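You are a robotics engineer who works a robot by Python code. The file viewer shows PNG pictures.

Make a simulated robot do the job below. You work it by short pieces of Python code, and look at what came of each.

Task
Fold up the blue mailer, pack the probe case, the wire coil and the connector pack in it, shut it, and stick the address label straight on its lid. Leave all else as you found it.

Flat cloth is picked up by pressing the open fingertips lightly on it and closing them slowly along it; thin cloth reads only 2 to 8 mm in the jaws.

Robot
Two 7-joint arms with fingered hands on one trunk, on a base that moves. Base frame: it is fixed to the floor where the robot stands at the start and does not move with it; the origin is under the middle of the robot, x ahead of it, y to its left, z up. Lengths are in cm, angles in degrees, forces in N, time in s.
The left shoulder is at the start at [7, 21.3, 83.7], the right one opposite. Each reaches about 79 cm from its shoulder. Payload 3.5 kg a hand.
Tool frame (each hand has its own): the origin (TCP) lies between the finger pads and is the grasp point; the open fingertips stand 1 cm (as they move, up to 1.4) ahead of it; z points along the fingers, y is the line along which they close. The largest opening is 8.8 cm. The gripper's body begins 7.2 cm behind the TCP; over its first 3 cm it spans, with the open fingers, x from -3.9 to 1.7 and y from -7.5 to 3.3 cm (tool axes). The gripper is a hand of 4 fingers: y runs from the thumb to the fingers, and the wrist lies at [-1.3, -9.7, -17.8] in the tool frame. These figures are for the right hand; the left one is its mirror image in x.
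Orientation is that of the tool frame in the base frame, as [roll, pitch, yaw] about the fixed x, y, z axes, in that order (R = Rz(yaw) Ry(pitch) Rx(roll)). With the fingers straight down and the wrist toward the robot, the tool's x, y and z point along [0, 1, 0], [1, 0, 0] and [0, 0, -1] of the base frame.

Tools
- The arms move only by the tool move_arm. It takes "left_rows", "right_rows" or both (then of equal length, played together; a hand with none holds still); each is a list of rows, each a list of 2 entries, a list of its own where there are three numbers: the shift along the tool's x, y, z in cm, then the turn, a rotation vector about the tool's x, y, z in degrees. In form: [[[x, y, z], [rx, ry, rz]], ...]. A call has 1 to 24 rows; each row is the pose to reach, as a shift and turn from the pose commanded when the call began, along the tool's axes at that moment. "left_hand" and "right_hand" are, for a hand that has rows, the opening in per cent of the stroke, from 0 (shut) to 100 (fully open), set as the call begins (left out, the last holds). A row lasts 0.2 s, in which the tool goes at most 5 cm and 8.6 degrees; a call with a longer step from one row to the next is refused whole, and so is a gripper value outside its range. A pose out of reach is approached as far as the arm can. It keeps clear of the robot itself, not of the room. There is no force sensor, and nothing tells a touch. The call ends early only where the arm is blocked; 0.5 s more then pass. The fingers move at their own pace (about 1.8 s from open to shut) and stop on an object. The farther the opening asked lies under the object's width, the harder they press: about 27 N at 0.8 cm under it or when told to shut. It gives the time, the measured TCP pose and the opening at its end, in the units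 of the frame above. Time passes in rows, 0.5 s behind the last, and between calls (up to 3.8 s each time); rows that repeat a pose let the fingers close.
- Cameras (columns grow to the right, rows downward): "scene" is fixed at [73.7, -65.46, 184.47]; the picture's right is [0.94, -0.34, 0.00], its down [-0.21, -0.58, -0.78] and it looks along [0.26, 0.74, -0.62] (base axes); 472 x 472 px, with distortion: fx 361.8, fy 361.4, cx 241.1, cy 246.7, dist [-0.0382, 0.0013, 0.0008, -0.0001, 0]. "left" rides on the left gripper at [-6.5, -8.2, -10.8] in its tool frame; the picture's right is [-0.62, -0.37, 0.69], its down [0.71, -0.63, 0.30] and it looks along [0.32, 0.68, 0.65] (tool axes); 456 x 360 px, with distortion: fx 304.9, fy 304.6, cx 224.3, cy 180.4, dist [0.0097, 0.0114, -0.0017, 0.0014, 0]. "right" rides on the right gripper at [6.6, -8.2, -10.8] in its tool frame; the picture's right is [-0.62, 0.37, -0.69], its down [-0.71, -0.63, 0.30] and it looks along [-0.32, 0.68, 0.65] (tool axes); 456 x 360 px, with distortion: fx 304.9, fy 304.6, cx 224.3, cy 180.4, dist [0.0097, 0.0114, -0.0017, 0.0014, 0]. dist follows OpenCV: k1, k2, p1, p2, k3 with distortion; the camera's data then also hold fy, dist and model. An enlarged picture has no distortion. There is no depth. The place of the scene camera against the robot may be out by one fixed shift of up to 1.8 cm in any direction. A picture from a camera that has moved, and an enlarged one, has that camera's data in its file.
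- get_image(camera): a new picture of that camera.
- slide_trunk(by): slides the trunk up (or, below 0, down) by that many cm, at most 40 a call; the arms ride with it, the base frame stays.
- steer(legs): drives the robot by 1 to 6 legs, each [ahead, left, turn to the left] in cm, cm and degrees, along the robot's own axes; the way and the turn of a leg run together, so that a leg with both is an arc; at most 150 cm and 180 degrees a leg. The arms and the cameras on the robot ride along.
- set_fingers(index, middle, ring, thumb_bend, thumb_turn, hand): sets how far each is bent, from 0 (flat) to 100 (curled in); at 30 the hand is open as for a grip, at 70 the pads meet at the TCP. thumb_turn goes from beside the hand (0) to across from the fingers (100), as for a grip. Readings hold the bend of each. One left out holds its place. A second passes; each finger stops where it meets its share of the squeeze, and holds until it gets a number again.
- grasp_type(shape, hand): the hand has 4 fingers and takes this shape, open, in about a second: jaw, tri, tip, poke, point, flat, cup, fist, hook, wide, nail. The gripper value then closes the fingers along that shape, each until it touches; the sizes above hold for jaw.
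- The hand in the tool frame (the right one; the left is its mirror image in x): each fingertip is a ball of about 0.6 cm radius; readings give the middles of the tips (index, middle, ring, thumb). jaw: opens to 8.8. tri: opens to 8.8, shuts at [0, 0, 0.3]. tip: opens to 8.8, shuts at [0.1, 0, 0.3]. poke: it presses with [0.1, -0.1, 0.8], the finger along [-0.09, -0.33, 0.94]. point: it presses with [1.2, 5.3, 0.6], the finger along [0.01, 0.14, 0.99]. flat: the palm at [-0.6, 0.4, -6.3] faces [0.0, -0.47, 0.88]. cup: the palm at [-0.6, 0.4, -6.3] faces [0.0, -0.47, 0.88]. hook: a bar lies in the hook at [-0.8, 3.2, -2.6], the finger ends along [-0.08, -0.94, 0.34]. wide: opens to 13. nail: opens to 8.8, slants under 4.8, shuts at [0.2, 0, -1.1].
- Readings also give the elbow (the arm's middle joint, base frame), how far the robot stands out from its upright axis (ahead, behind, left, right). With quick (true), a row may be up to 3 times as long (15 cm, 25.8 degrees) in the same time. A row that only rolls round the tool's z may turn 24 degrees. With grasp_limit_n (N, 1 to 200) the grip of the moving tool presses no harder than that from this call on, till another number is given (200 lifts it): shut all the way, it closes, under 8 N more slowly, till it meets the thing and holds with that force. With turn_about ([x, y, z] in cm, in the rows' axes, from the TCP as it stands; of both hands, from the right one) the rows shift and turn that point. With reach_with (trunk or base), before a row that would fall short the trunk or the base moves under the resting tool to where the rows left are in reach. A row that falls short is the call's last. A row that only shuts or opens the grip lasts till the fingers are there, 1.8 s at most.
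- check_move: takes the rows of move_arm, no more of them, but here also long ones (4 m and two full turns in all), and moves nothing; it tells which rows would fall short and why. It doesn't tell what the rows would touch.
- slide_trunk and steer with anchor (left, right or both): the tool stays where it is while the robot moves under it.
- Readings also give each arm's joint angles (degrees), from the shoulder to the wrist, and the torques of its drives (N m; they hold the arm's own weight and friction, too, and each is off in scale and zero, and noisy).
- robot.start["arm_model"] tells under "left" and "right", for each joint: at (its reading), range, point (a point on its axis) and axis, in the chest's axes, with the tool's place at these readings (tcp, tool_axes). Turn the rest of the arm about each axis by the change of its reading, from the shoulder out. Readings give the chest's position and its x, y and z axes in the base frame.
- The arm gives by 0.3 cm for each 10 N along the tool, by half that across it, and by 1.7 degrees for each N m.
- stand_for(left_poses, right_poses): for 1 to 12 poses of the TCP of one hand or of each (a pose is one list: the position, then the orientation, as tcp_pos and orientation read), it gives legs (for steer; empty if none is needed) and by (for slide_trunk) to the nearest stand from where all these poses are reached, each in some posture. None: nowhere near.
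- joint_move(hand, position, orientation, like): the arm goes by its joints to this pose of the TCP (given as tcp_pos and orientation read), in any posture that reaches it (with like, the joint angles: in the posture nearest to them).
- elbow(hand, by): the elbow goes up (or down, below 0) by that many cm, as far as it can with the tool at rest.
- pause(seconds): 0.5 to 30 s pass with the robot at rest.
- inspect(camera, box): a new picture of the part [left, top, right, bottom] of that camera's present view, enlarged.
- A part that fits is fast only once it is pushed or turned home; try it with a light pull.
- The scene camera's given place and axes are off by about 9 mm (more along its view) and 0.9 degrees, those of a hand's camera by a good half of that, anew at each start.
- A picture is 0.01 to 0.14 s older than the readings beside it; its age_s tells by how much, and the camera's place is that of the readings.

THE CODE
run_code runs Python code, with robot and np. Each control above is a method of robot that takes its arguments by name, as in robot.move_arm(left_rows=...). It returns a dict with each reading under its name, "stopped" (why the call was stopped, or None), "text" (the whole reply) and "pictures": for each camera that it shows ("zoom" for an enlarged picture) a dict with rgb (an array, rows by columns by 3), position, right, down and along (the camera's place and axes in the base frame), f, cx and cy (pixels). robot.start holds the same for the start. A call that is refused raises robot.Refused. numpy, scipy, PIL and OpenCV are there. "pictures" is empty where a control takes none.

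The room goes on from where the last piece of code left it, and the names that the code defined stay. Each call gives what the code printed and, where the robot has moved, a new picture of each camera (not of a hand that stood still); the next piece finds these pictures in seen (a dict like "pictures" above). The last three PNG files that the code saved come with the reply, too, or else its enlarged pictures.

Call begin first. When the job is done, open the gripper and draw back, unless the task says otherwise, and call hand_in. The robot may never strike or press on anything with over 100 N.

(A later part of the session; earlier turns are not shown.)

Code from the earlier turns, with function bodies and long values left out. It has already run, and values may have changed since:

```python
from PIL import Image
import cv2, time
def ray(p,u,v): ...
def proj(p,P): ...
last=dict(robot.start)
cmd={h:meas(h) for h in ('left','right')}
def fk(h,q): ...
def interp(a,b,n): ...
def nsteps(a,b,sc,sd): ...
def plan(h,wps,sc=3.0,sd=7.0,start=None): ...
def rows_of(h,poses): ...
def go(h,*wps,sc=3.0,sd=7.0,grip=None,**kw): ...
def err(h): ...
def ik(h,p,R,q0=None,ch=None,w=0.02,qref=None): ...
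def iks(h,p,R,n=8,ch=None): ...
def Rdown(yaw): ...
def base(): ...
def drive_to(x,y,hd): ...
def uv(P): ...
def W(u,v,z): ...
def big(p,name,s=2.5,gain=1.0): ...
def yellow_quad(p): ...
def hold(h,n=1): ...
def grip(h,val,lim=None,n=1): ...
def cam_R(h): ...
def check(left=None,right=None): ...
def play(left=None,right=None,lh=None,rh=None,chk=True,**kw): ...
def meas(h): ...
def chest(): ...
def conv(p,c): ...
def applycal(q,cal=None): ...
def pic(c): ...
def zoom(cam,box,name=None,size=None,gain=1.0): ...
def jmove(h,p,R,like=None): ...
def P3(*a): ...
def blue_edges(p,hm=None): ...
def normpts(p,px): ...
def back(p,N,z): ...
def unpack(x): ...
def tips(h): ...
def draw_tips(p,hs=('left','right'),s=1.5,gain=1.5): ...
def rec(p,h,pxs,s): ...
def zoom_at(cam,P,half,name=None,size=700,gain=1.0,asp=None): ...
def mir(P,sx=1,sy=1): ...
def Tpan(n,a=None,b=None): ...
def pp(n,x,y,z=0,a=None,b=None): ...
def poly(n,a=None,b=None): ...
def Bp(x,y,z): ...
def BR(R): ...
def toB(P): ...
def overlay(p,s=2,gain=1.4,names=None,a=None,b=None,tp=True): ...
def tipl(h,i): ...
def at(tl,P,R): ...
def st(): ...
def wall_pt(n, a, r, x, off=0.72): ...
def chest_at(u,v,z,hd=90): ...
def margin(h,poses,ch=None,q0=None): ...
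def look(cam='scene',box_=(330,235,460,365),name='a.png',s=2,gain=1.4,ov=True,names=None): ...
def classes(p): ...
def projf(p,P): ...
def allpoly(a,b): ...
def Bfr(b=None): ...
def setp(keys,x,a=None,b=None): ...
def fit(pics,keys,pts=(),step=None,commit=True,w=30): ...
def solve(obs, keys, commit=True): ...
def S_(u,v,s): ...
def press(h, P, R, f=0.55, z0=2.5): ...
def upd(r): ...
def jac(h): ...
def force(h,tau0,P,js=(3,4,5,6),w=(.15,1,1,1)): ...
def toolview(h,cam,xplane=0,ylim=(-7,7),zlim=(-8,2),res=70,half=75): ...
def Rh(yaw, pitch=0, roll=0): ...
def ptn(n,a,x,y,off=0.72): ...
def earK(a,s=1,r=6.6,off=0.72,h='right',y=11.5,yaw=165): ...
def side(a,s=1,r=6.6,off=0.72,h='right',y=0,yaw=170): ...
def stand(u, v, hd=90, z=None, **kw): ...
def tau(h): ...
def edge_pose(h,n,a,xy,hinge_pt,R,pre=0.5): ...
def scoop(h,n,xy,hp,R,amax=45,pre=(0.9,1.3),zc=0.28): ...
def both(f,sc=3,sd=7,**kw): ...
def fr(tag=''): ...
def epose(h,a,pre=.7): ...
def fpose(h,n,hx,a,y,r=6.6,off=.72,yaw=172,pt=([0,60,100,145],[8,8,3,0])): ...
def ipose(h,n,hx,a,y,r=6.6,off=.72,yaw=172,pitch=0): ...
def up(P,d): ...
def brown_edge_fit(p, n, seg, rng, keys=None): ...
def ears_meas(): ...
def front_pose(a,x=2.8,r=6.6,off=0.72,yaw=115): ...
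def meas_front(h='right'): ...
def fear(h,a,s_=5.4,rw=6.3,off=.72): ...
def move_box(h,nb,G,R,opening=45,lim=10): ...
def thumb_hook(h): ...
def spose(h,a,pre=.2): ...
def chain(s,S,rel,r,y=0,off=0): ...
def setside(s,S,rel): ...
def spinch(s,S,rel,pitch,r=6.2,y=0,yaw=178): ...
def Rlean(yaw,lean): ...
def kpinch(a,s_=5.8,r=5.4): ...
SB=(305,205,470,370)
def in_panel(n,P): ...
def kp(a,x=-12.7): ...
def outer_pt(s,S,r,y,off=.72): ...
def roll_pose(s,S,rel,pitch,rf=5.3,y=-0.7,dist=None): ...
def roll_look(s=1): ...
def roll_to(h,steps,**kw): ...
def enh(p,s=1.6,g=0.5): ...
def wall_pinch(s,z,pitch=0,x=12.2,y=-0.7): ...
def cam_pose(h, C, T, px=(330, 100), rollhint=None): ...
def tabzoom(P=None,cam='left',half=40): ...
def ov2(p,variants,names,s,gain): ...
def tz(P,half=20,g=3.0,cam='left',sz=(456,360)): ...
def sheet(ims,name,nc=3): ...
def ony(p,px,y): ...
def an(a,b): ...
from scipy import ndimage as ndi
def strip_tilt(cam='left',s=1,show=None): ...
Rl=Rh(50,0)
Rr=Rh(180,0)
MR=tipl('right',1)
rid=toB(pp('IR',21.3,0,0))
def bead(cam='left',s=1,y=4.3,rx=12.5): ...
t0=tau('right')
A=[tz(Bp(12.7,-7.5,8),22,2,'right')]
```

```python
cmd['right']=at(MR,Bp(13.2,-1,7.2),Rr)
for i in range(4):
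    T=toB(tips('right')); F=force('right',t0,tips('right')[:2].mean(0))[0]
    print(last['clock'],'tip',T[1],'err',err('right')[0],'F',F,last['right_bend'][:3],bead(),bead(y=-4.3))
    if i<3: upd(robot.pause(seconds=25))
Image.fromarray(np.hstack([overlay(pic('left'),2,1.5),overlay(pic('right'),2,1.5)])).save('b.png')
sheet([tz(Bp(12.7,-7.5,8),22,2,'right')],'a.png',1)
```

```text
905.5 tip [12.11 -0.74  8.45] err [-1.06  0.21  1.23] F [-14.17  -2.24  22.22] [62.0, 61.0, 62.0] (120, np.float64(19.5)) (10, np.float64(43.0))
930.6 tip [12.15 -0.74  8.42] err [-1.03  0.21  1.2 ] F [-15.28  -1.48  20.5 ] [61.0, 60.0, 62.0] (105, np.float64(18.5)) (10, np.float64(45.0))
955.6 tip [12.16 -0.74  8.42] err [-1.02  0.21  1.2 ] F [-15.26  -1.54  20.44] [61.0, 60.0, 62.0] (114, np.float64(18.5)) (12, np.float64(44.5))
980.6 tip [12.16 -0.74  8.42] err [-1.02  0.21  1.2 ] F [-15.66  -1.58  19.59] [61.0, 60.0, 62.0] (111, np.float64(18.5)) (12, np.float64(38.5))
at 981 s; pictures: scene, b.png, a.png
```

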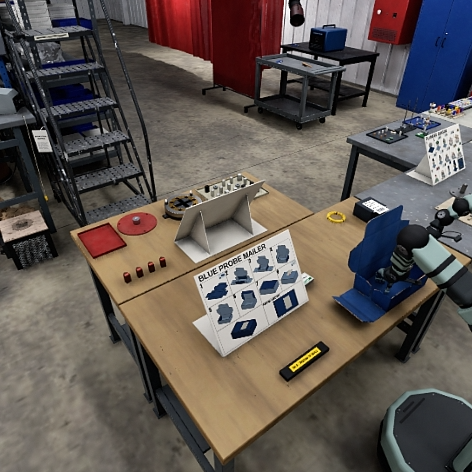

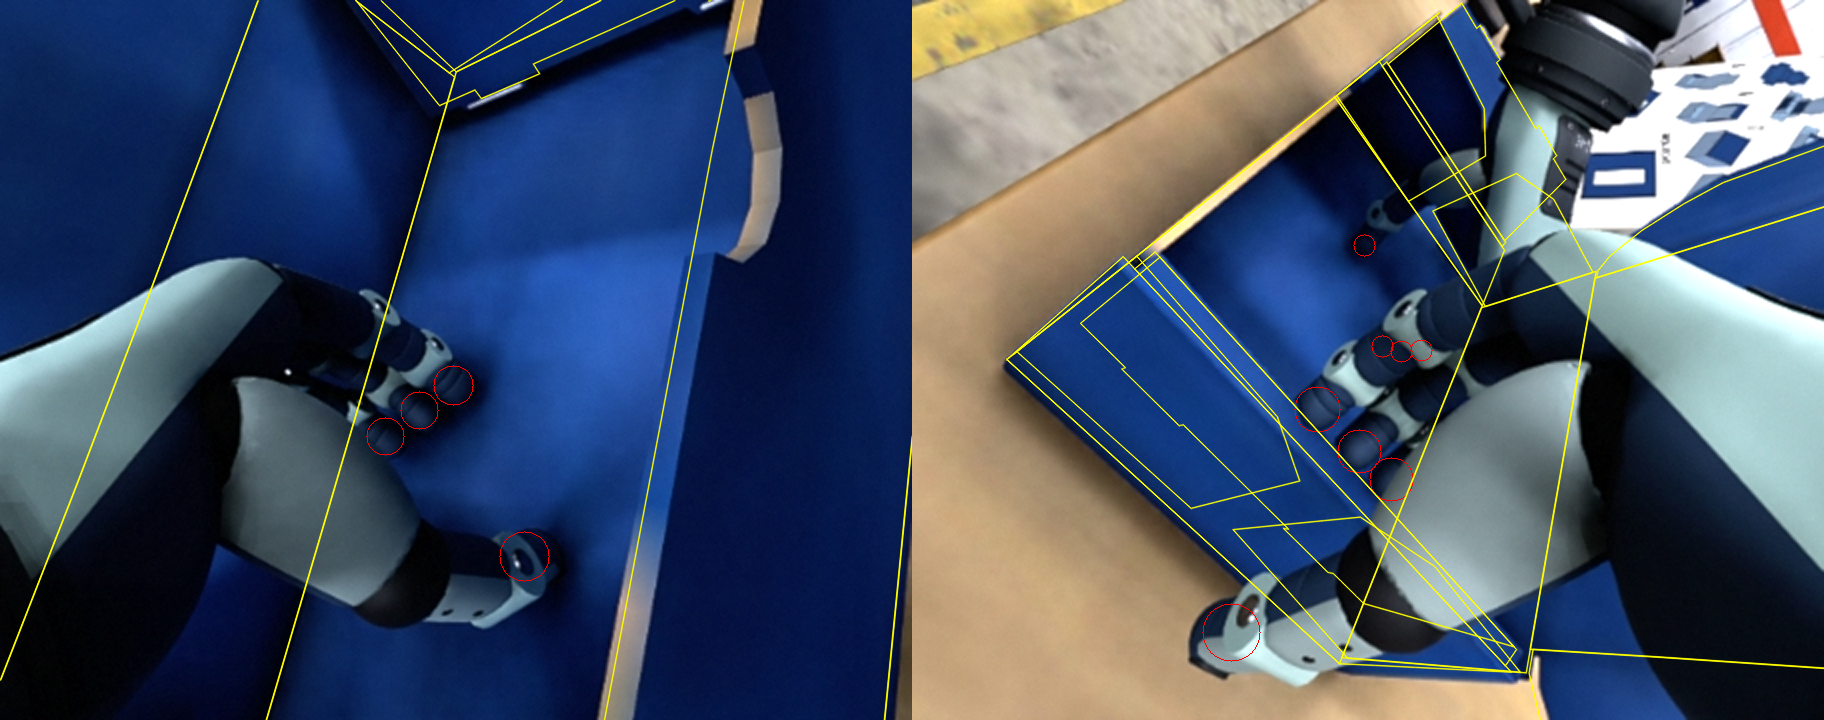

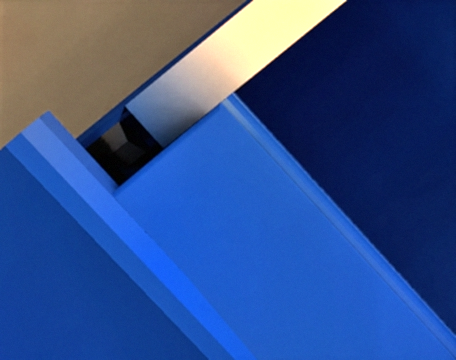

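```python
go('right',at(MR,Bp(12.3,-1,8.3),Rr),at(MR,Bp(12.0,-1,10.5),Rr),sc=.6)
print(bead())
Rv=Rh(130,17)
go('right',(Bp(12.6,-6.3,10.8),Rv),sc=2)
A=[]; print(strip_tilt('right',show=A),bead())
z1=zoom_at('right',Bp(12.6,-8.1,7.9),22,'a.png',1140,2.2)
Image.fromarray(np.hstack([overlay(pic('left'),2,1.5),overlay(pic('right'),2,1.5)])).save('b.png')
```

```text
(128, np.float64(21.5))
(33.3, 125, array([13.08,  8.85])) (130, np.float64(21.5))
at 985 s; pictures: scene, right, a.png, b.png
```

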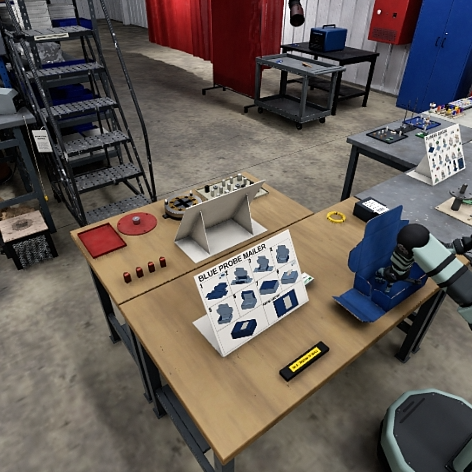

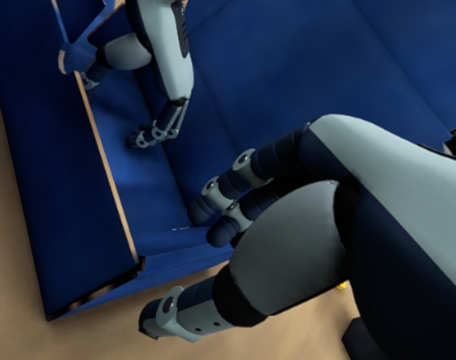

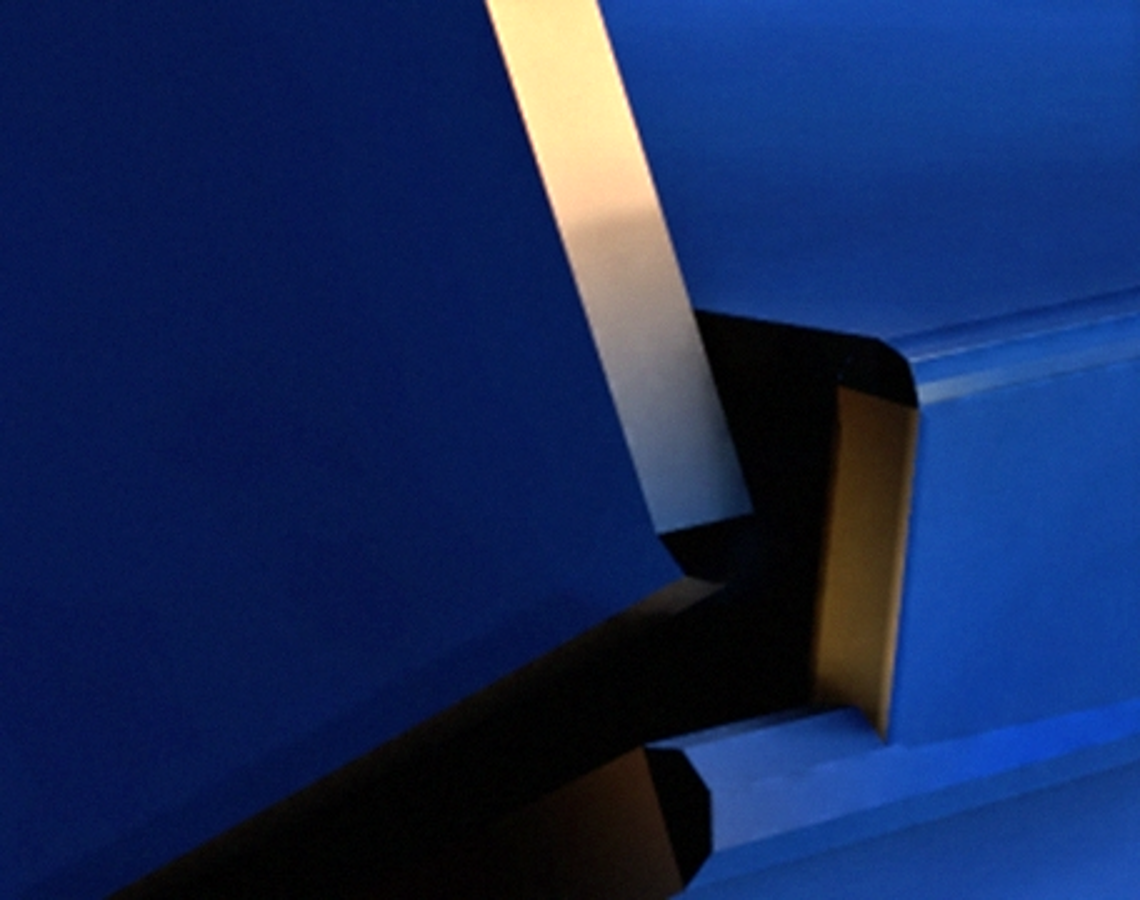

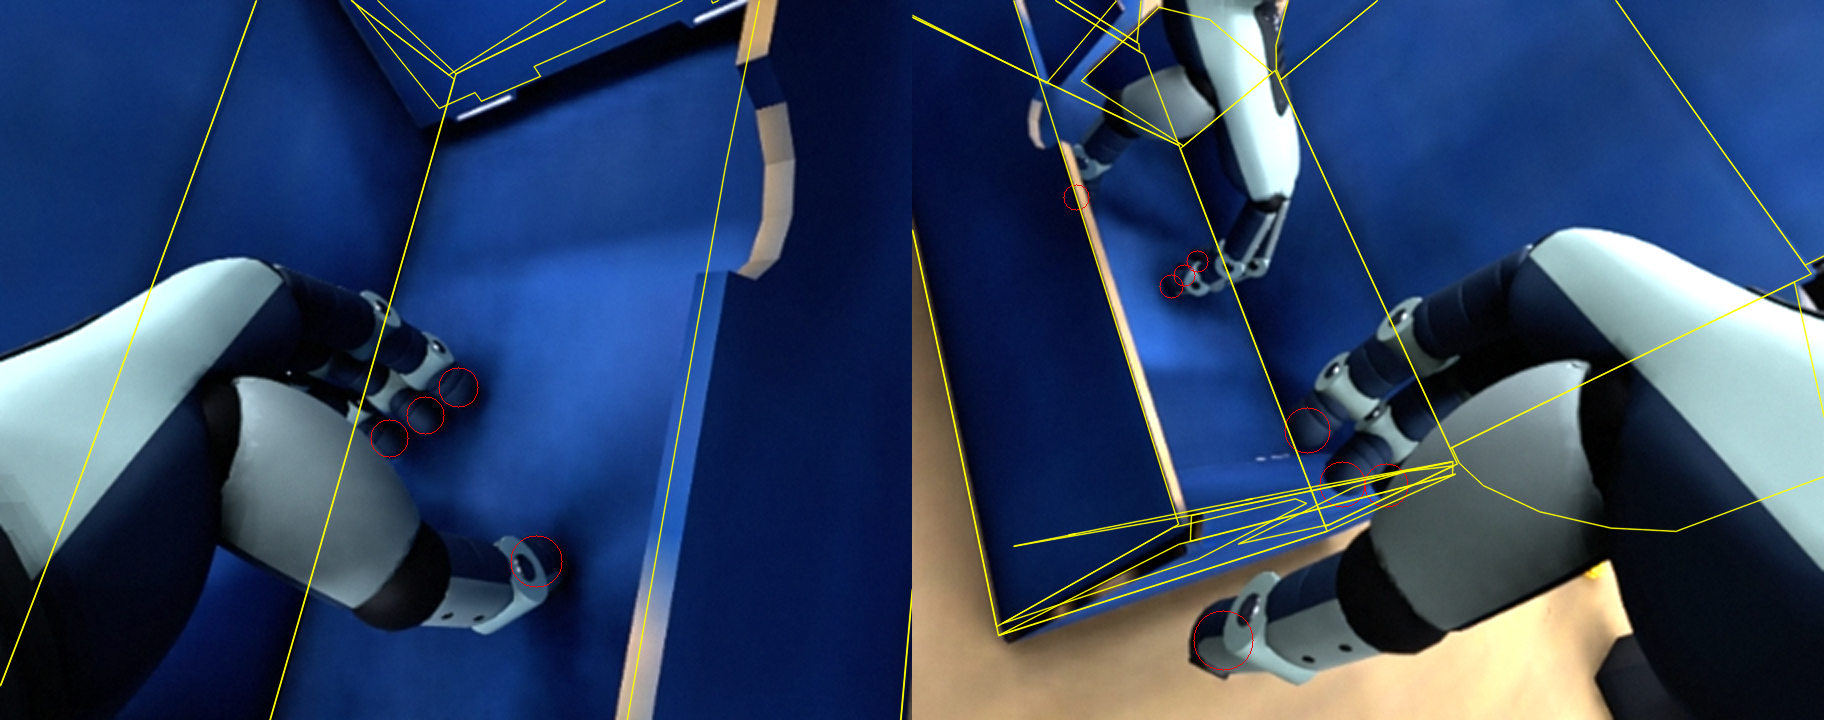

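```python
acc=0
p=pic('right'); c=proj(p,Bp(12.7,-8.1,7.9))[0]; bx=[int(c[0]-22),int(c[1]-17),int(c[0]+22),int(c[1]+18)]
for i in range(12):
    z1=zoom('right',bx); acc=acc+z1['rgb'].astype(float)
acc/=12
im=255*np.clip(acc/90,0,1)**0.42
cv2.imwrite('a.png',cv2.cvtColor(cv2.resize(im.astype(np.uint8),None,fx=2.5,fy=2.5,interpolation=cv2.INTER_CUBIC),cv2.COLOR_RGB2BGR))
print(z1['rgb'].shape,toB(z1['position']))
```

```text
(360, 456, 3) [ 15.06 -18.25  18.99]
at 985 s; pictures: a.png
```

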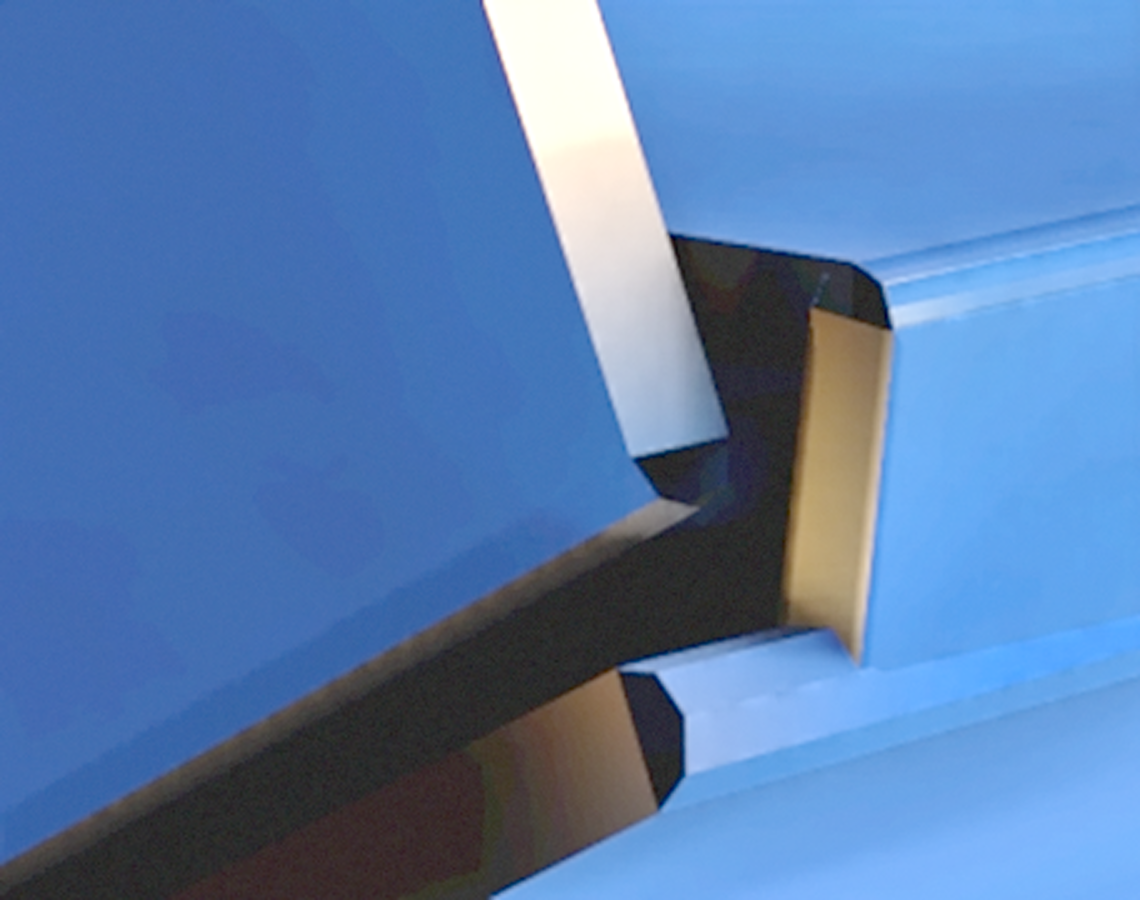

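```python
go('left',(Bp(-3,0.5,3),Rl),(Bp(-4,0,13),Rl),sc=2)
go('left',(Bp(-20,-1,14),Rh(20,10)),(Bp(-30,-1,12),Rh(2,30)))
go('right',(Bp(10,-3,14),Rh(130,5)),(Bp(3,-1,14),Rh(130,0)),grip=55)
ps=zoom('scene',SB,'a.png',1000,1.3); pl=pic('left'); pr=pic('right')
Image.fromarray(np.hstack([overlay(pl,2,1.5),overlay(pr,2,1.5)])).save('b.png')
```

```text
at 993 s; pictures: scene, right, left, a.png, b.png
```

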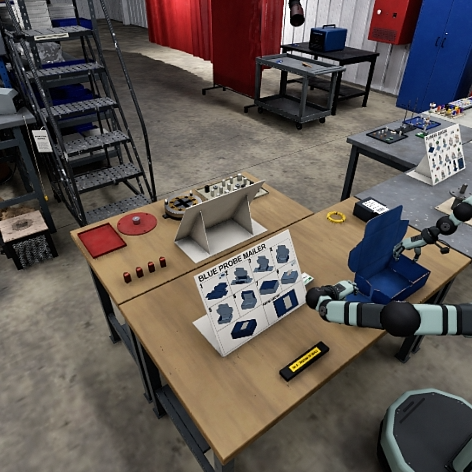

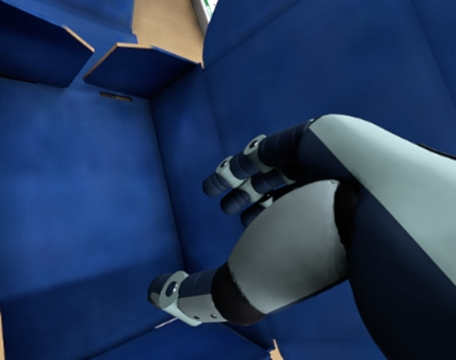

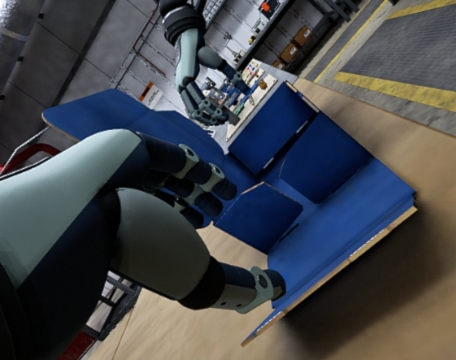

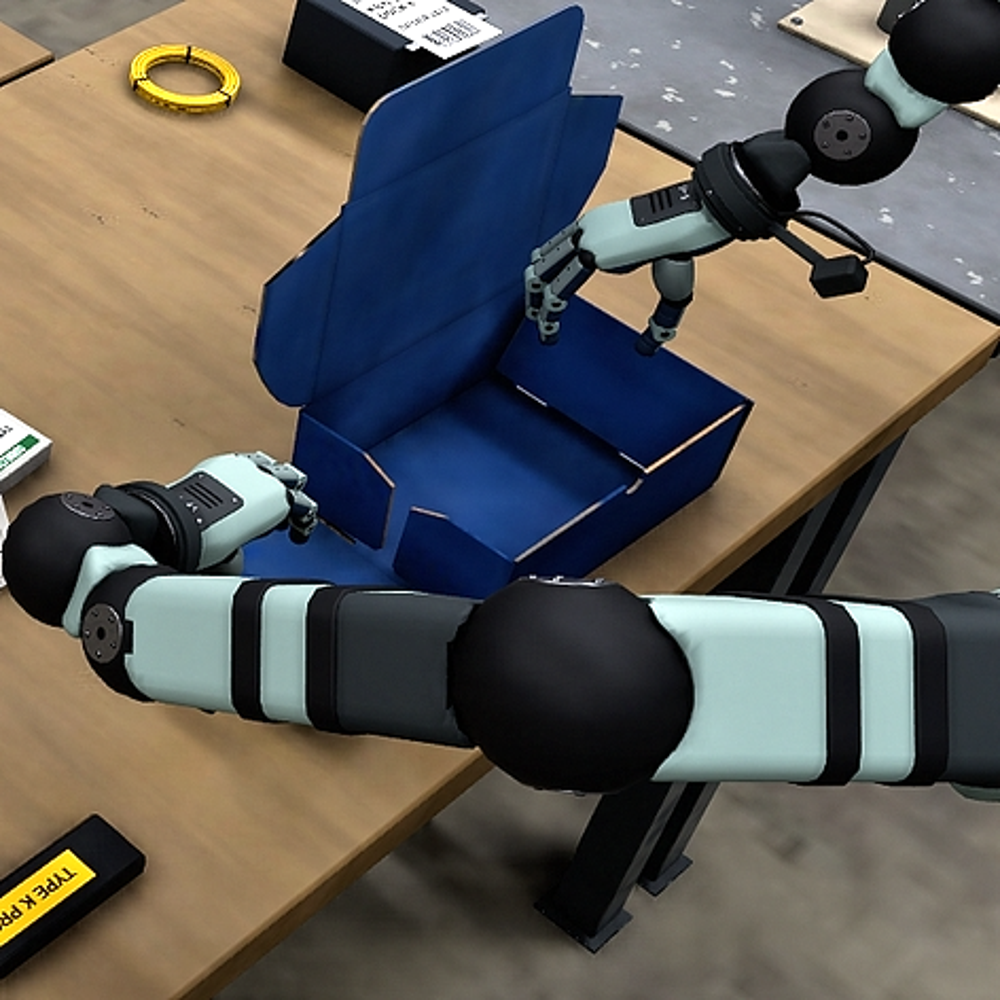

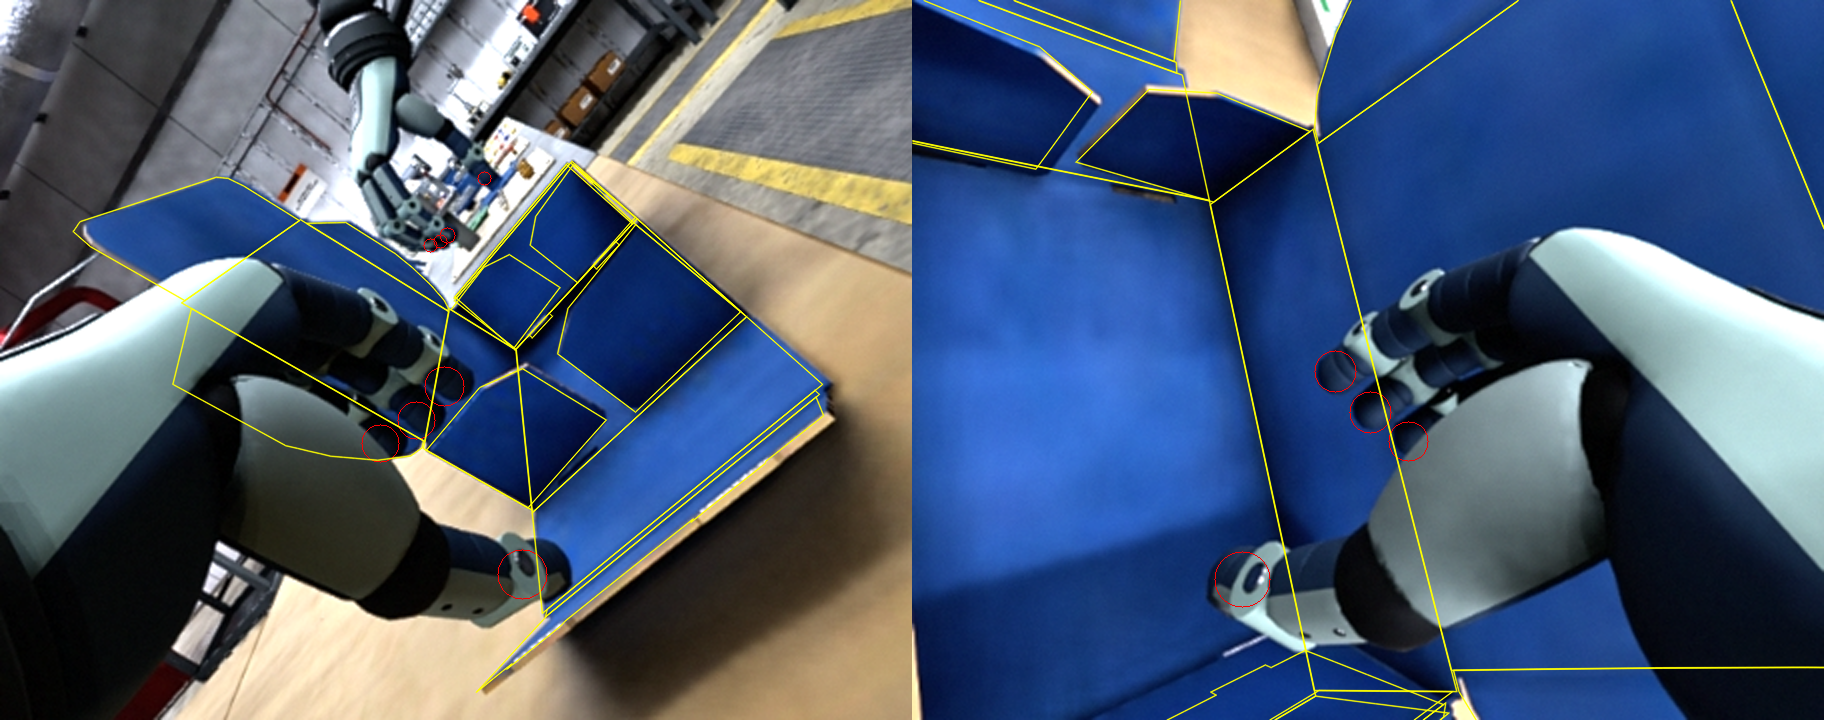

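```python
z1=zoom_at('right',Bp(-12.1,4.3,0.1),24,None)
im=255*np.clip(z1['rgb']/160.,0,1)**0.5
cv2.imwrite('a.png',cv2.cvtColor(cv2.resize(im.astype(np.uint8),None,fx=2.5,fy=2.5,interpolation=cv2.INTER_CUBIC),cv2.COLOR_RGB2BGR))
print(toB(z1['position']))
z2=zoom_at('left',Bp(-21,-8,0.3),24,'b.png',1140,2)
```

```text
[  3.8  -10.83  24.9 ]
at 993 s; pictures: a.png, b.png
```

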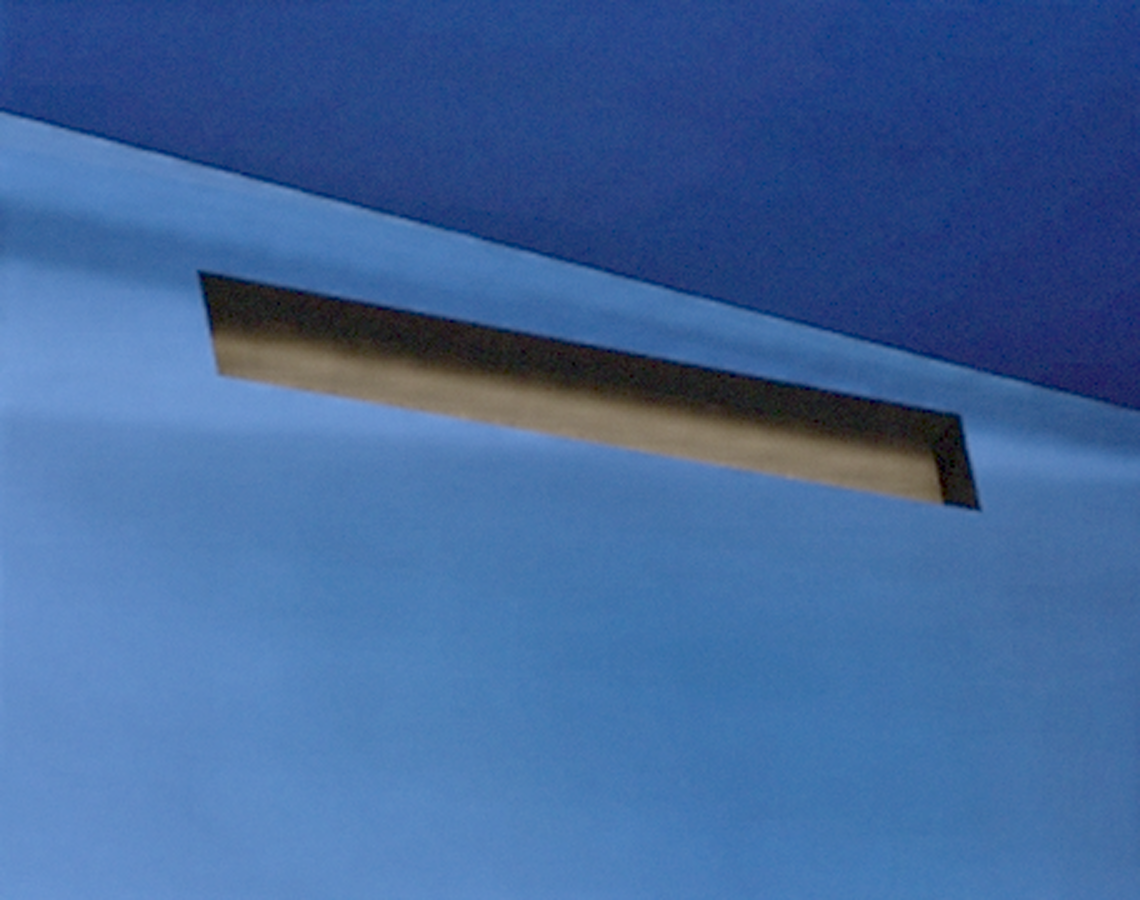

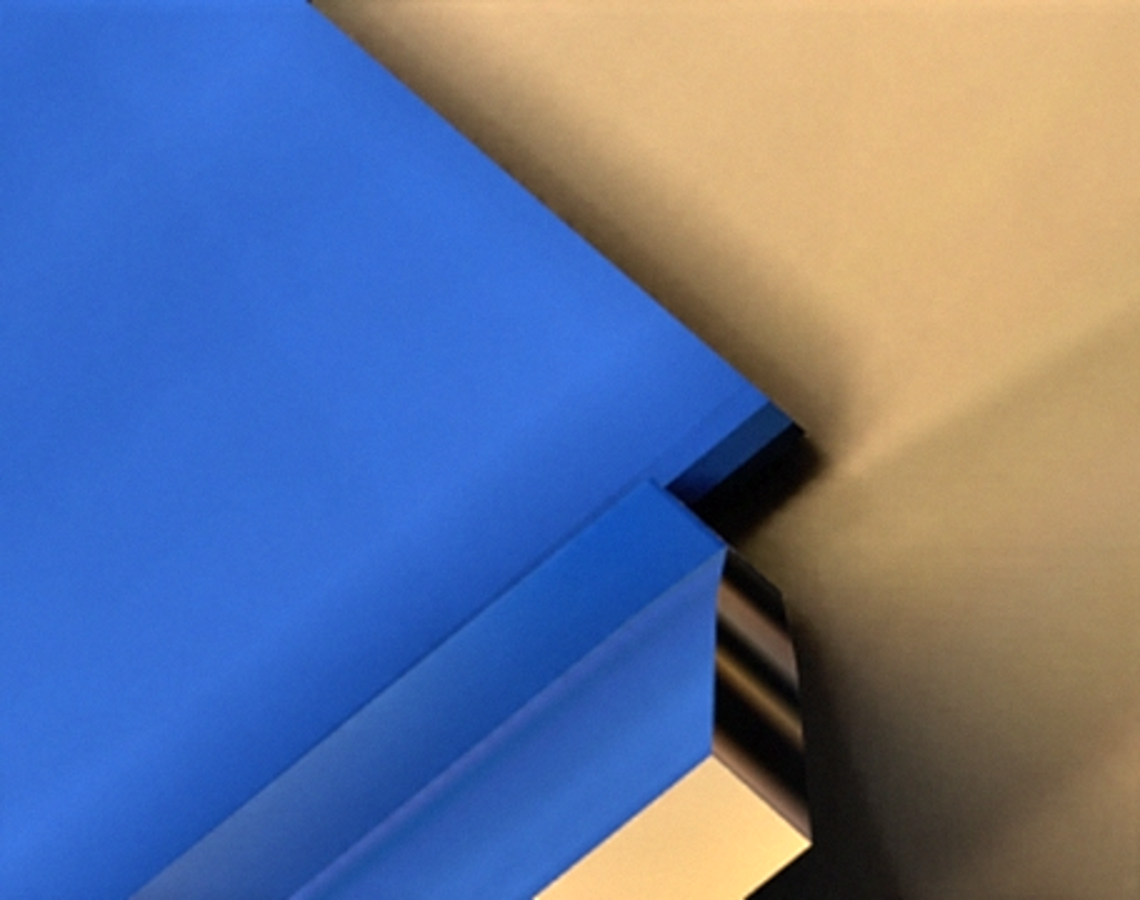

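```python
def onzB(p,px,z):
    o,d=ray(p,*px); o_=toB(o); d_=toB(o+d)-o_; return o_+d_*(z-o_[2])/d_[2]
for px in [(198,271),(960,415),(981,511),(219,375)]: print(onzB(z1,S_(*px,2.5),0.12))
print('bottom of end wall',onzB(z1,S_(942,504,2.5),-0.12),onzB(z1,S_(942,504,2.5),-0.1))
print(toB(z2['position']))
for k,px in {'c1':(655,480),'c2':(726,548),'edge':(712,755),'edge2':(812,845),'Send':(770,402),'S2':(310,0)}.items(): print(k,ony(z2,S_(*px,2.5),-7.85),onzB(z2,S_(*px,2.5),0.12))
```

```text
[-12.6    2.72   0.12]
[-12.61   6.14   0.12]
[-12.15   6.14   0.12]
[-12.14   2.73   0.12]
bottom of end wall [-12.3    6.12  -0.12] [-12.29   6.1   -0.1 ]
[-43.37  -8.43  17.25]
c1 [ -4.04  -7.85 -13.02] [-21.12  -8.1    0.12]
c2 [ -5.62  -7.85 -12.45] [-21.6   -8.09   0.12]
edge [-28.5   -7.85   5.15] [-22.31  -7.61   0.12]
edge2 [-28.64  -7.85   4.92] [-22.91  -7.63   0.12]
Send [-184.93   -7.85  126.51] [-21.18  -8.52   0.12]
S2 [-203.74   -7.85  124.72] [-17.81  -8.52   0.12]
at 993 s; pictures: none, as the robot has not moved
```

```python
Rr2=Rh(130,0)
go('right',(Bp(2,0.5,6),Rr2),sc=2.5)
press('right',Bp(2,0.5,0),Rr2,f=0.7)
solve([(pl,'IL',(-29,-7.7),S_(830,414,2)),(pl,'IL',(-29,7.7),S_(481,691,2)),(pl,'SL',(-20.7,-8.25),S_(829,383,2))],['x','y','IL'],commit=False)
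P,R=spinch(-1,0,34,40)
dfl=chain(-1,0,34,7)-chain(-1,0,34,6); print(toB(P),dfl)
go('left',(P+dfl*4.0,R),sc=2.5,grip=45,grasp_limit_n=10)
go('left',(P,R),sc=1.2)
print(toB(tips('left')))
Image.fromarray(np.hstack([overlay(pic('left'),2,1.5),overlay(pic('right'),2,1.5)])).save('b.png')
```

```text
press right z 0.35 err [-0.23  0.22  0.89] [1.01 0.97 1.19 1.06]
{'x': 93.2, 'y': 13.7, 'IL': 17.0} res [ 0.5 -0.5 -0.9  0.6 -0.7 -0.5]
[-26.59  -0.51   3.86] [-0.83  0.01  0.56]
[[-24.41  -0.96   5.36]
 [-24.49   0.49   5.4 ]
 [-24.77   1.84   5.7 ]
 [-28.42  -0.48   2.05]]
at 1000 s; pictures: scene, right, left, b.png
```

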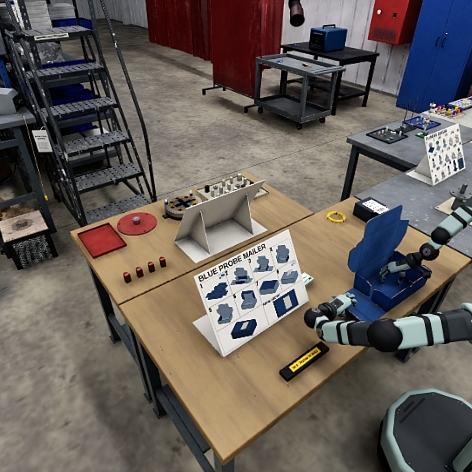

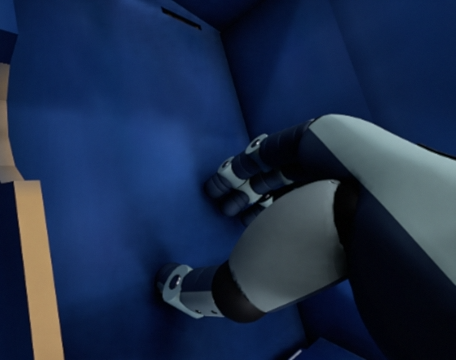

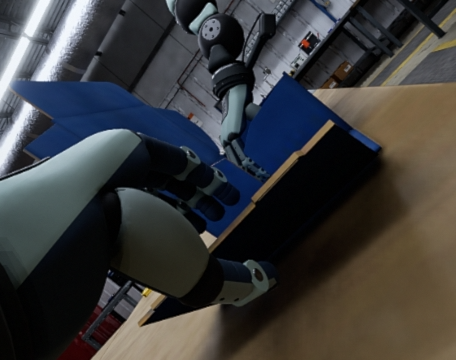

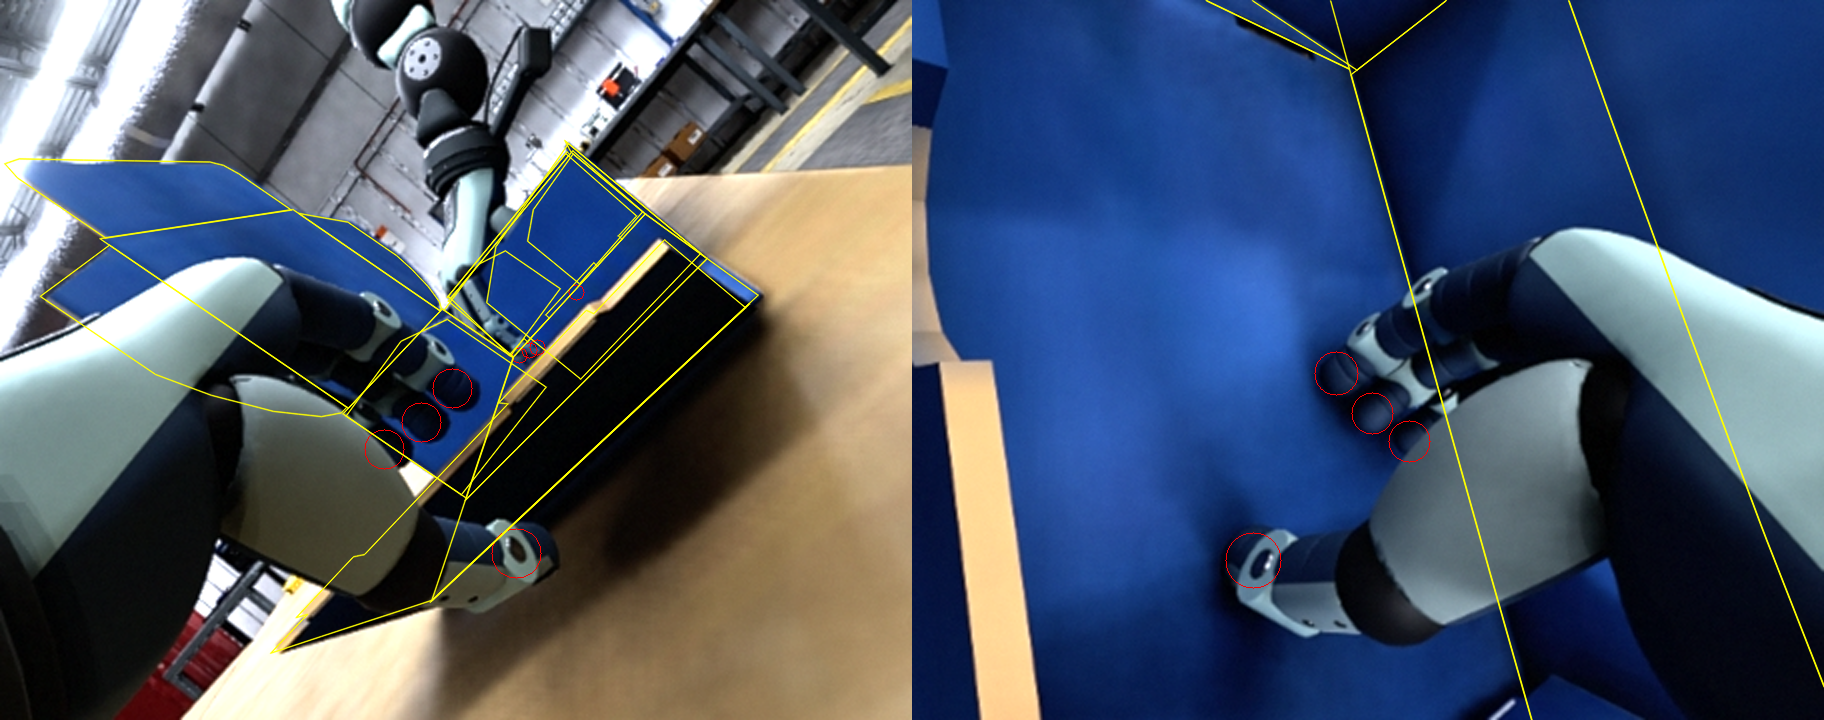

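```python
grip('left',0,10,2)
def rs_path(Ss): return [spinch(-1,S,np.interp(S,[0,8,88],[34,38,48]),np.interp(S,[0,88],[40,-25])) for S in Ss]
go('left',*rs_path([3,8,16,24,32,40,48]),sc=1.2,sd=5)
setside(-1,48,43); st(); print(last['left_gripper_width'])
Image.fromarray(np.hstack([overlay(pic('left'),2,1.5),overlay(zoom('scene',SB),720/472,1.3)[:720]])).save('b.png')
```

```text
left width 0.0 bend [69.0, 71.0, 71.0, 69.0, 100.0]
left err [ 0.12 -0.01 -0.13] [ 0.1  -0.05 -0.08] bend [70.0, 71.0, 70.0, 69.0, 100.0] q [142.  39.  15. 106.  -3. -43. -98.]
right err [-0.14  0.26  0.82] [0.17 0.27 0.12] bend [49.0, 50.0, 48.0, 51.0, 100.0] q [116.  15.  43. 114.  22.  22. -41.]
0.0
at 1006 s; pictures: scene, left, b.png
```

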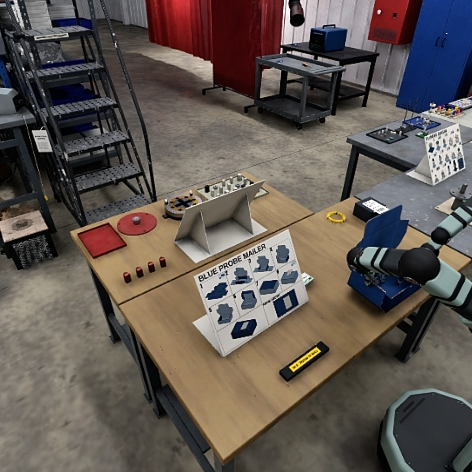

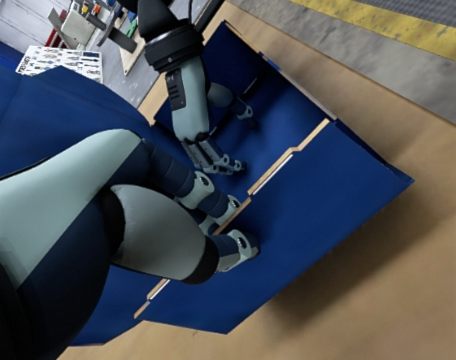

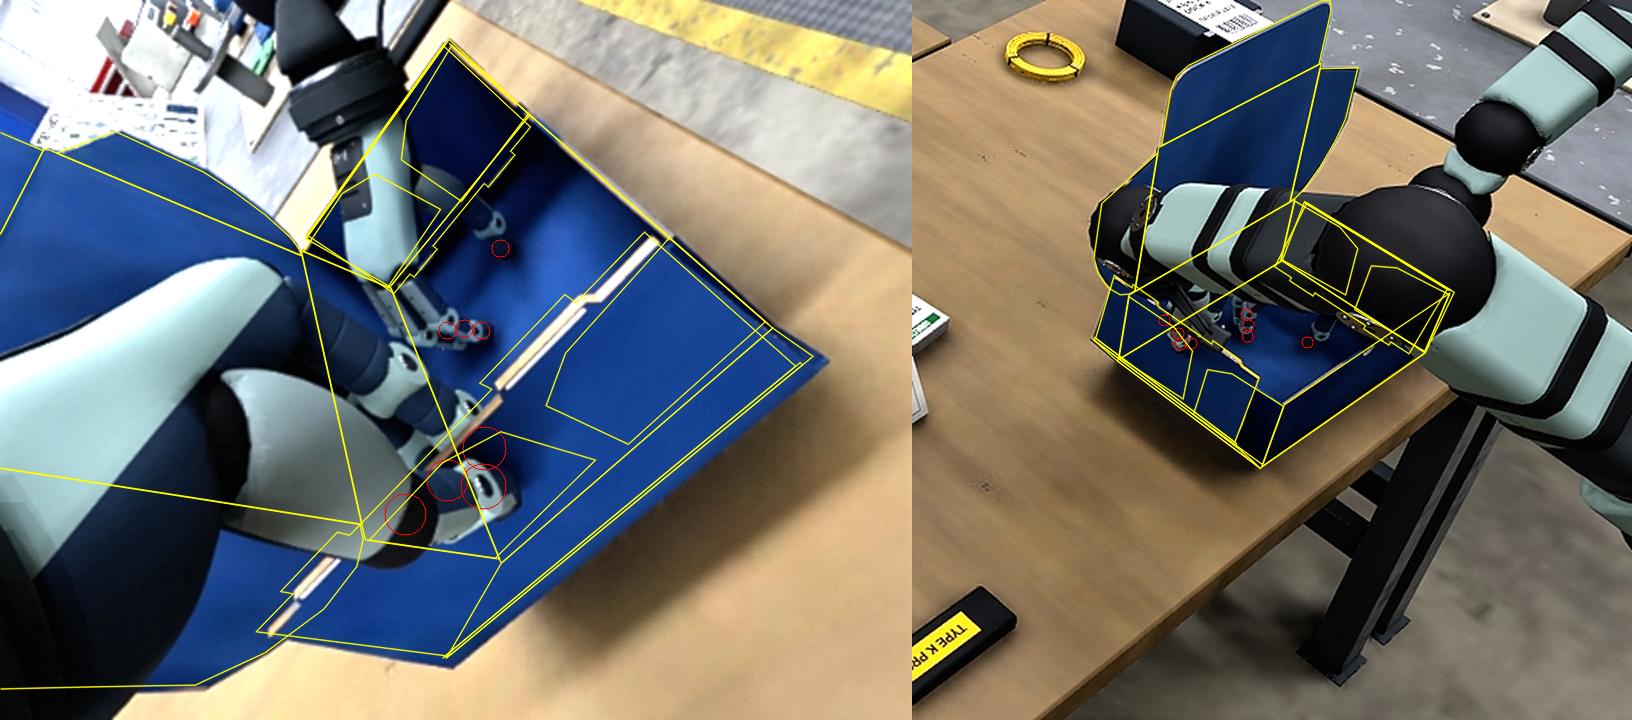

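```python
go('left',*rs_path([56,64,72,80,88]),sc=1.2,sd=5)
setside(-1,88,48); upd(robot.pause(seconds=10)); st()
pl=pic('left')
Image.fromarray(np.hstack([overlay(pl,2,1.5),overlay(zoom('scene',SB),720/472,1.3)[:720]])).save('b.png')
z2=zoom_at('left',Bp(-12.9,-8.2,8),30,'a.png',900,2)
```

```text
left err [ 0.02 -0.12 -0.17] [-0.41  0.39  0.02] bend [70.0, 71.0, 70.0, 69.0, 100.0] q [143.   5.  27. 103.  12. -38. -78.]
right err [-0.11  0.25  0.82] [0.11 0.34 0.12] bend [49.0, 50.0, 48.0, 51.0, 100.0] q [116.  15.  44. 114.  22.  22. -41.]
at 1018 s; pictures: scene, left, b.png, a.png
```

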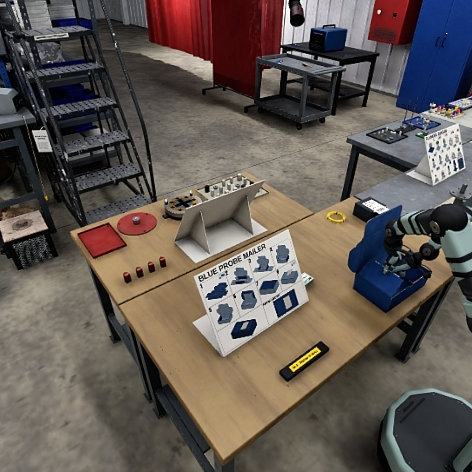

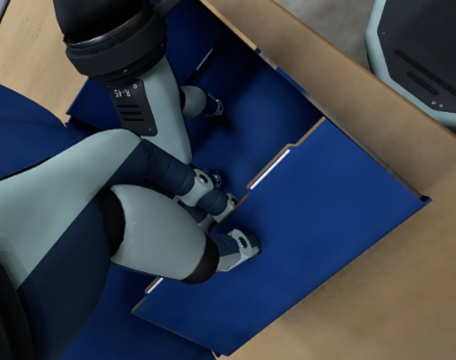

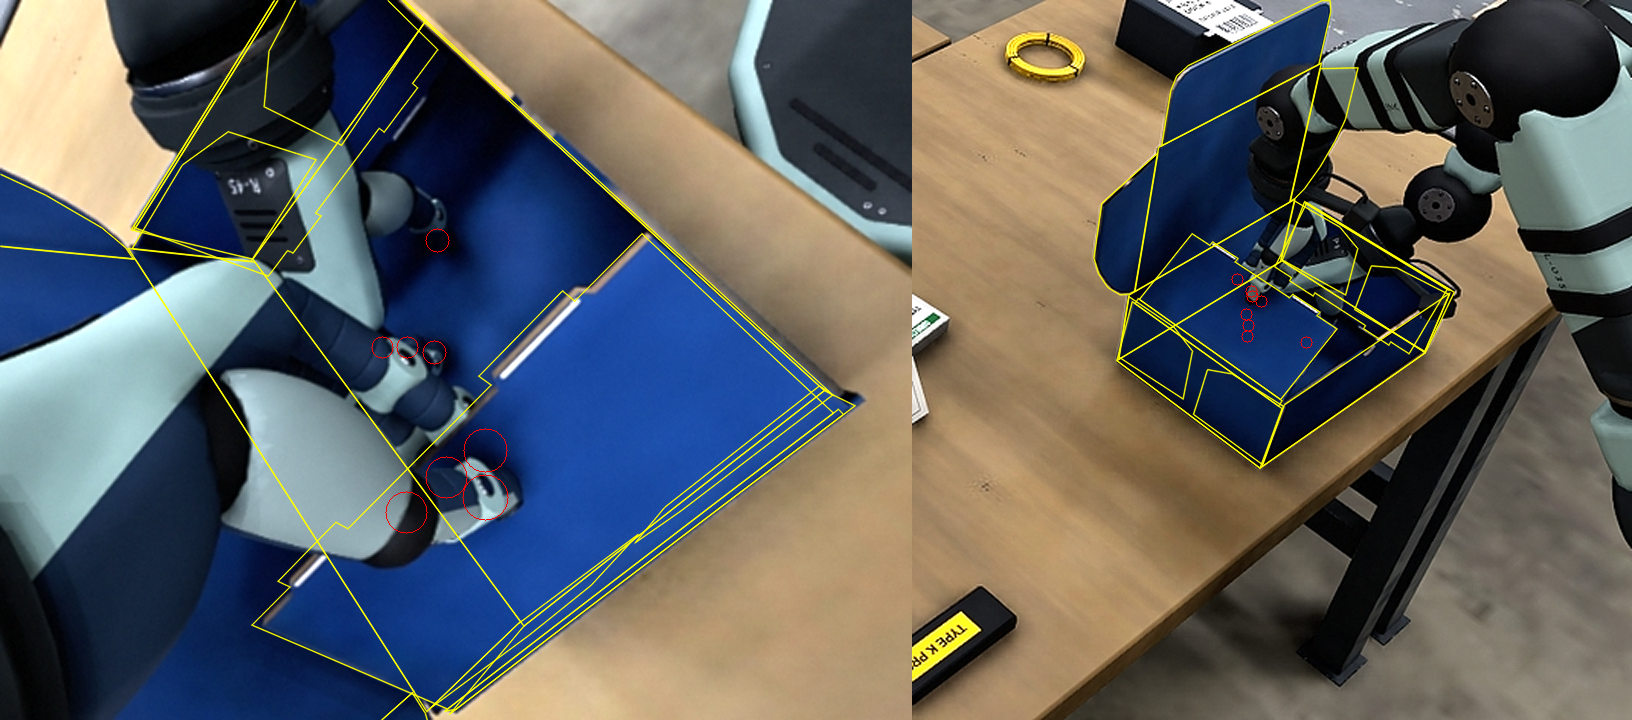

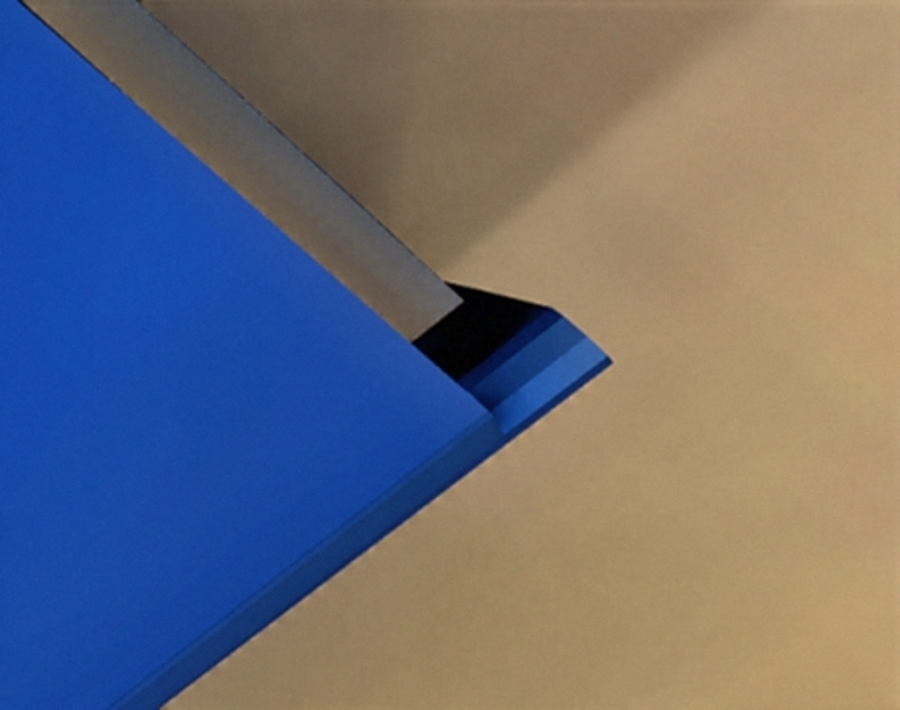

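```python
go('left',spinch(-1,80,44,-19),spinch(-1,72,41,-13),spinch(-1,64,38,-7),sc=1.2,sd=5)
grip('left',45,10,2)
P,R=cmd['left']; dfl=chain(-1,64,38,7)-chain(-1,64,38,6)
go('left',(P+dfl*4.5,R),sc=2)
go('left',(Bp(-27,-1,17),Rh(0,30)),grip=75)
setside(-1,62,36)
pl=pic('left'); ps=zoom('scene',SB)
Image.fromarray(np.hstack([overlay(pl,2,1.5),overlay(ps,720/472,1.3)[:720]])).save('b.png')
```

```text
left width 3.93 bend [52.0, 52.0, 52.0, 53.0, 100.0]
at 1026 s; pictures: scene, left, b.png
```

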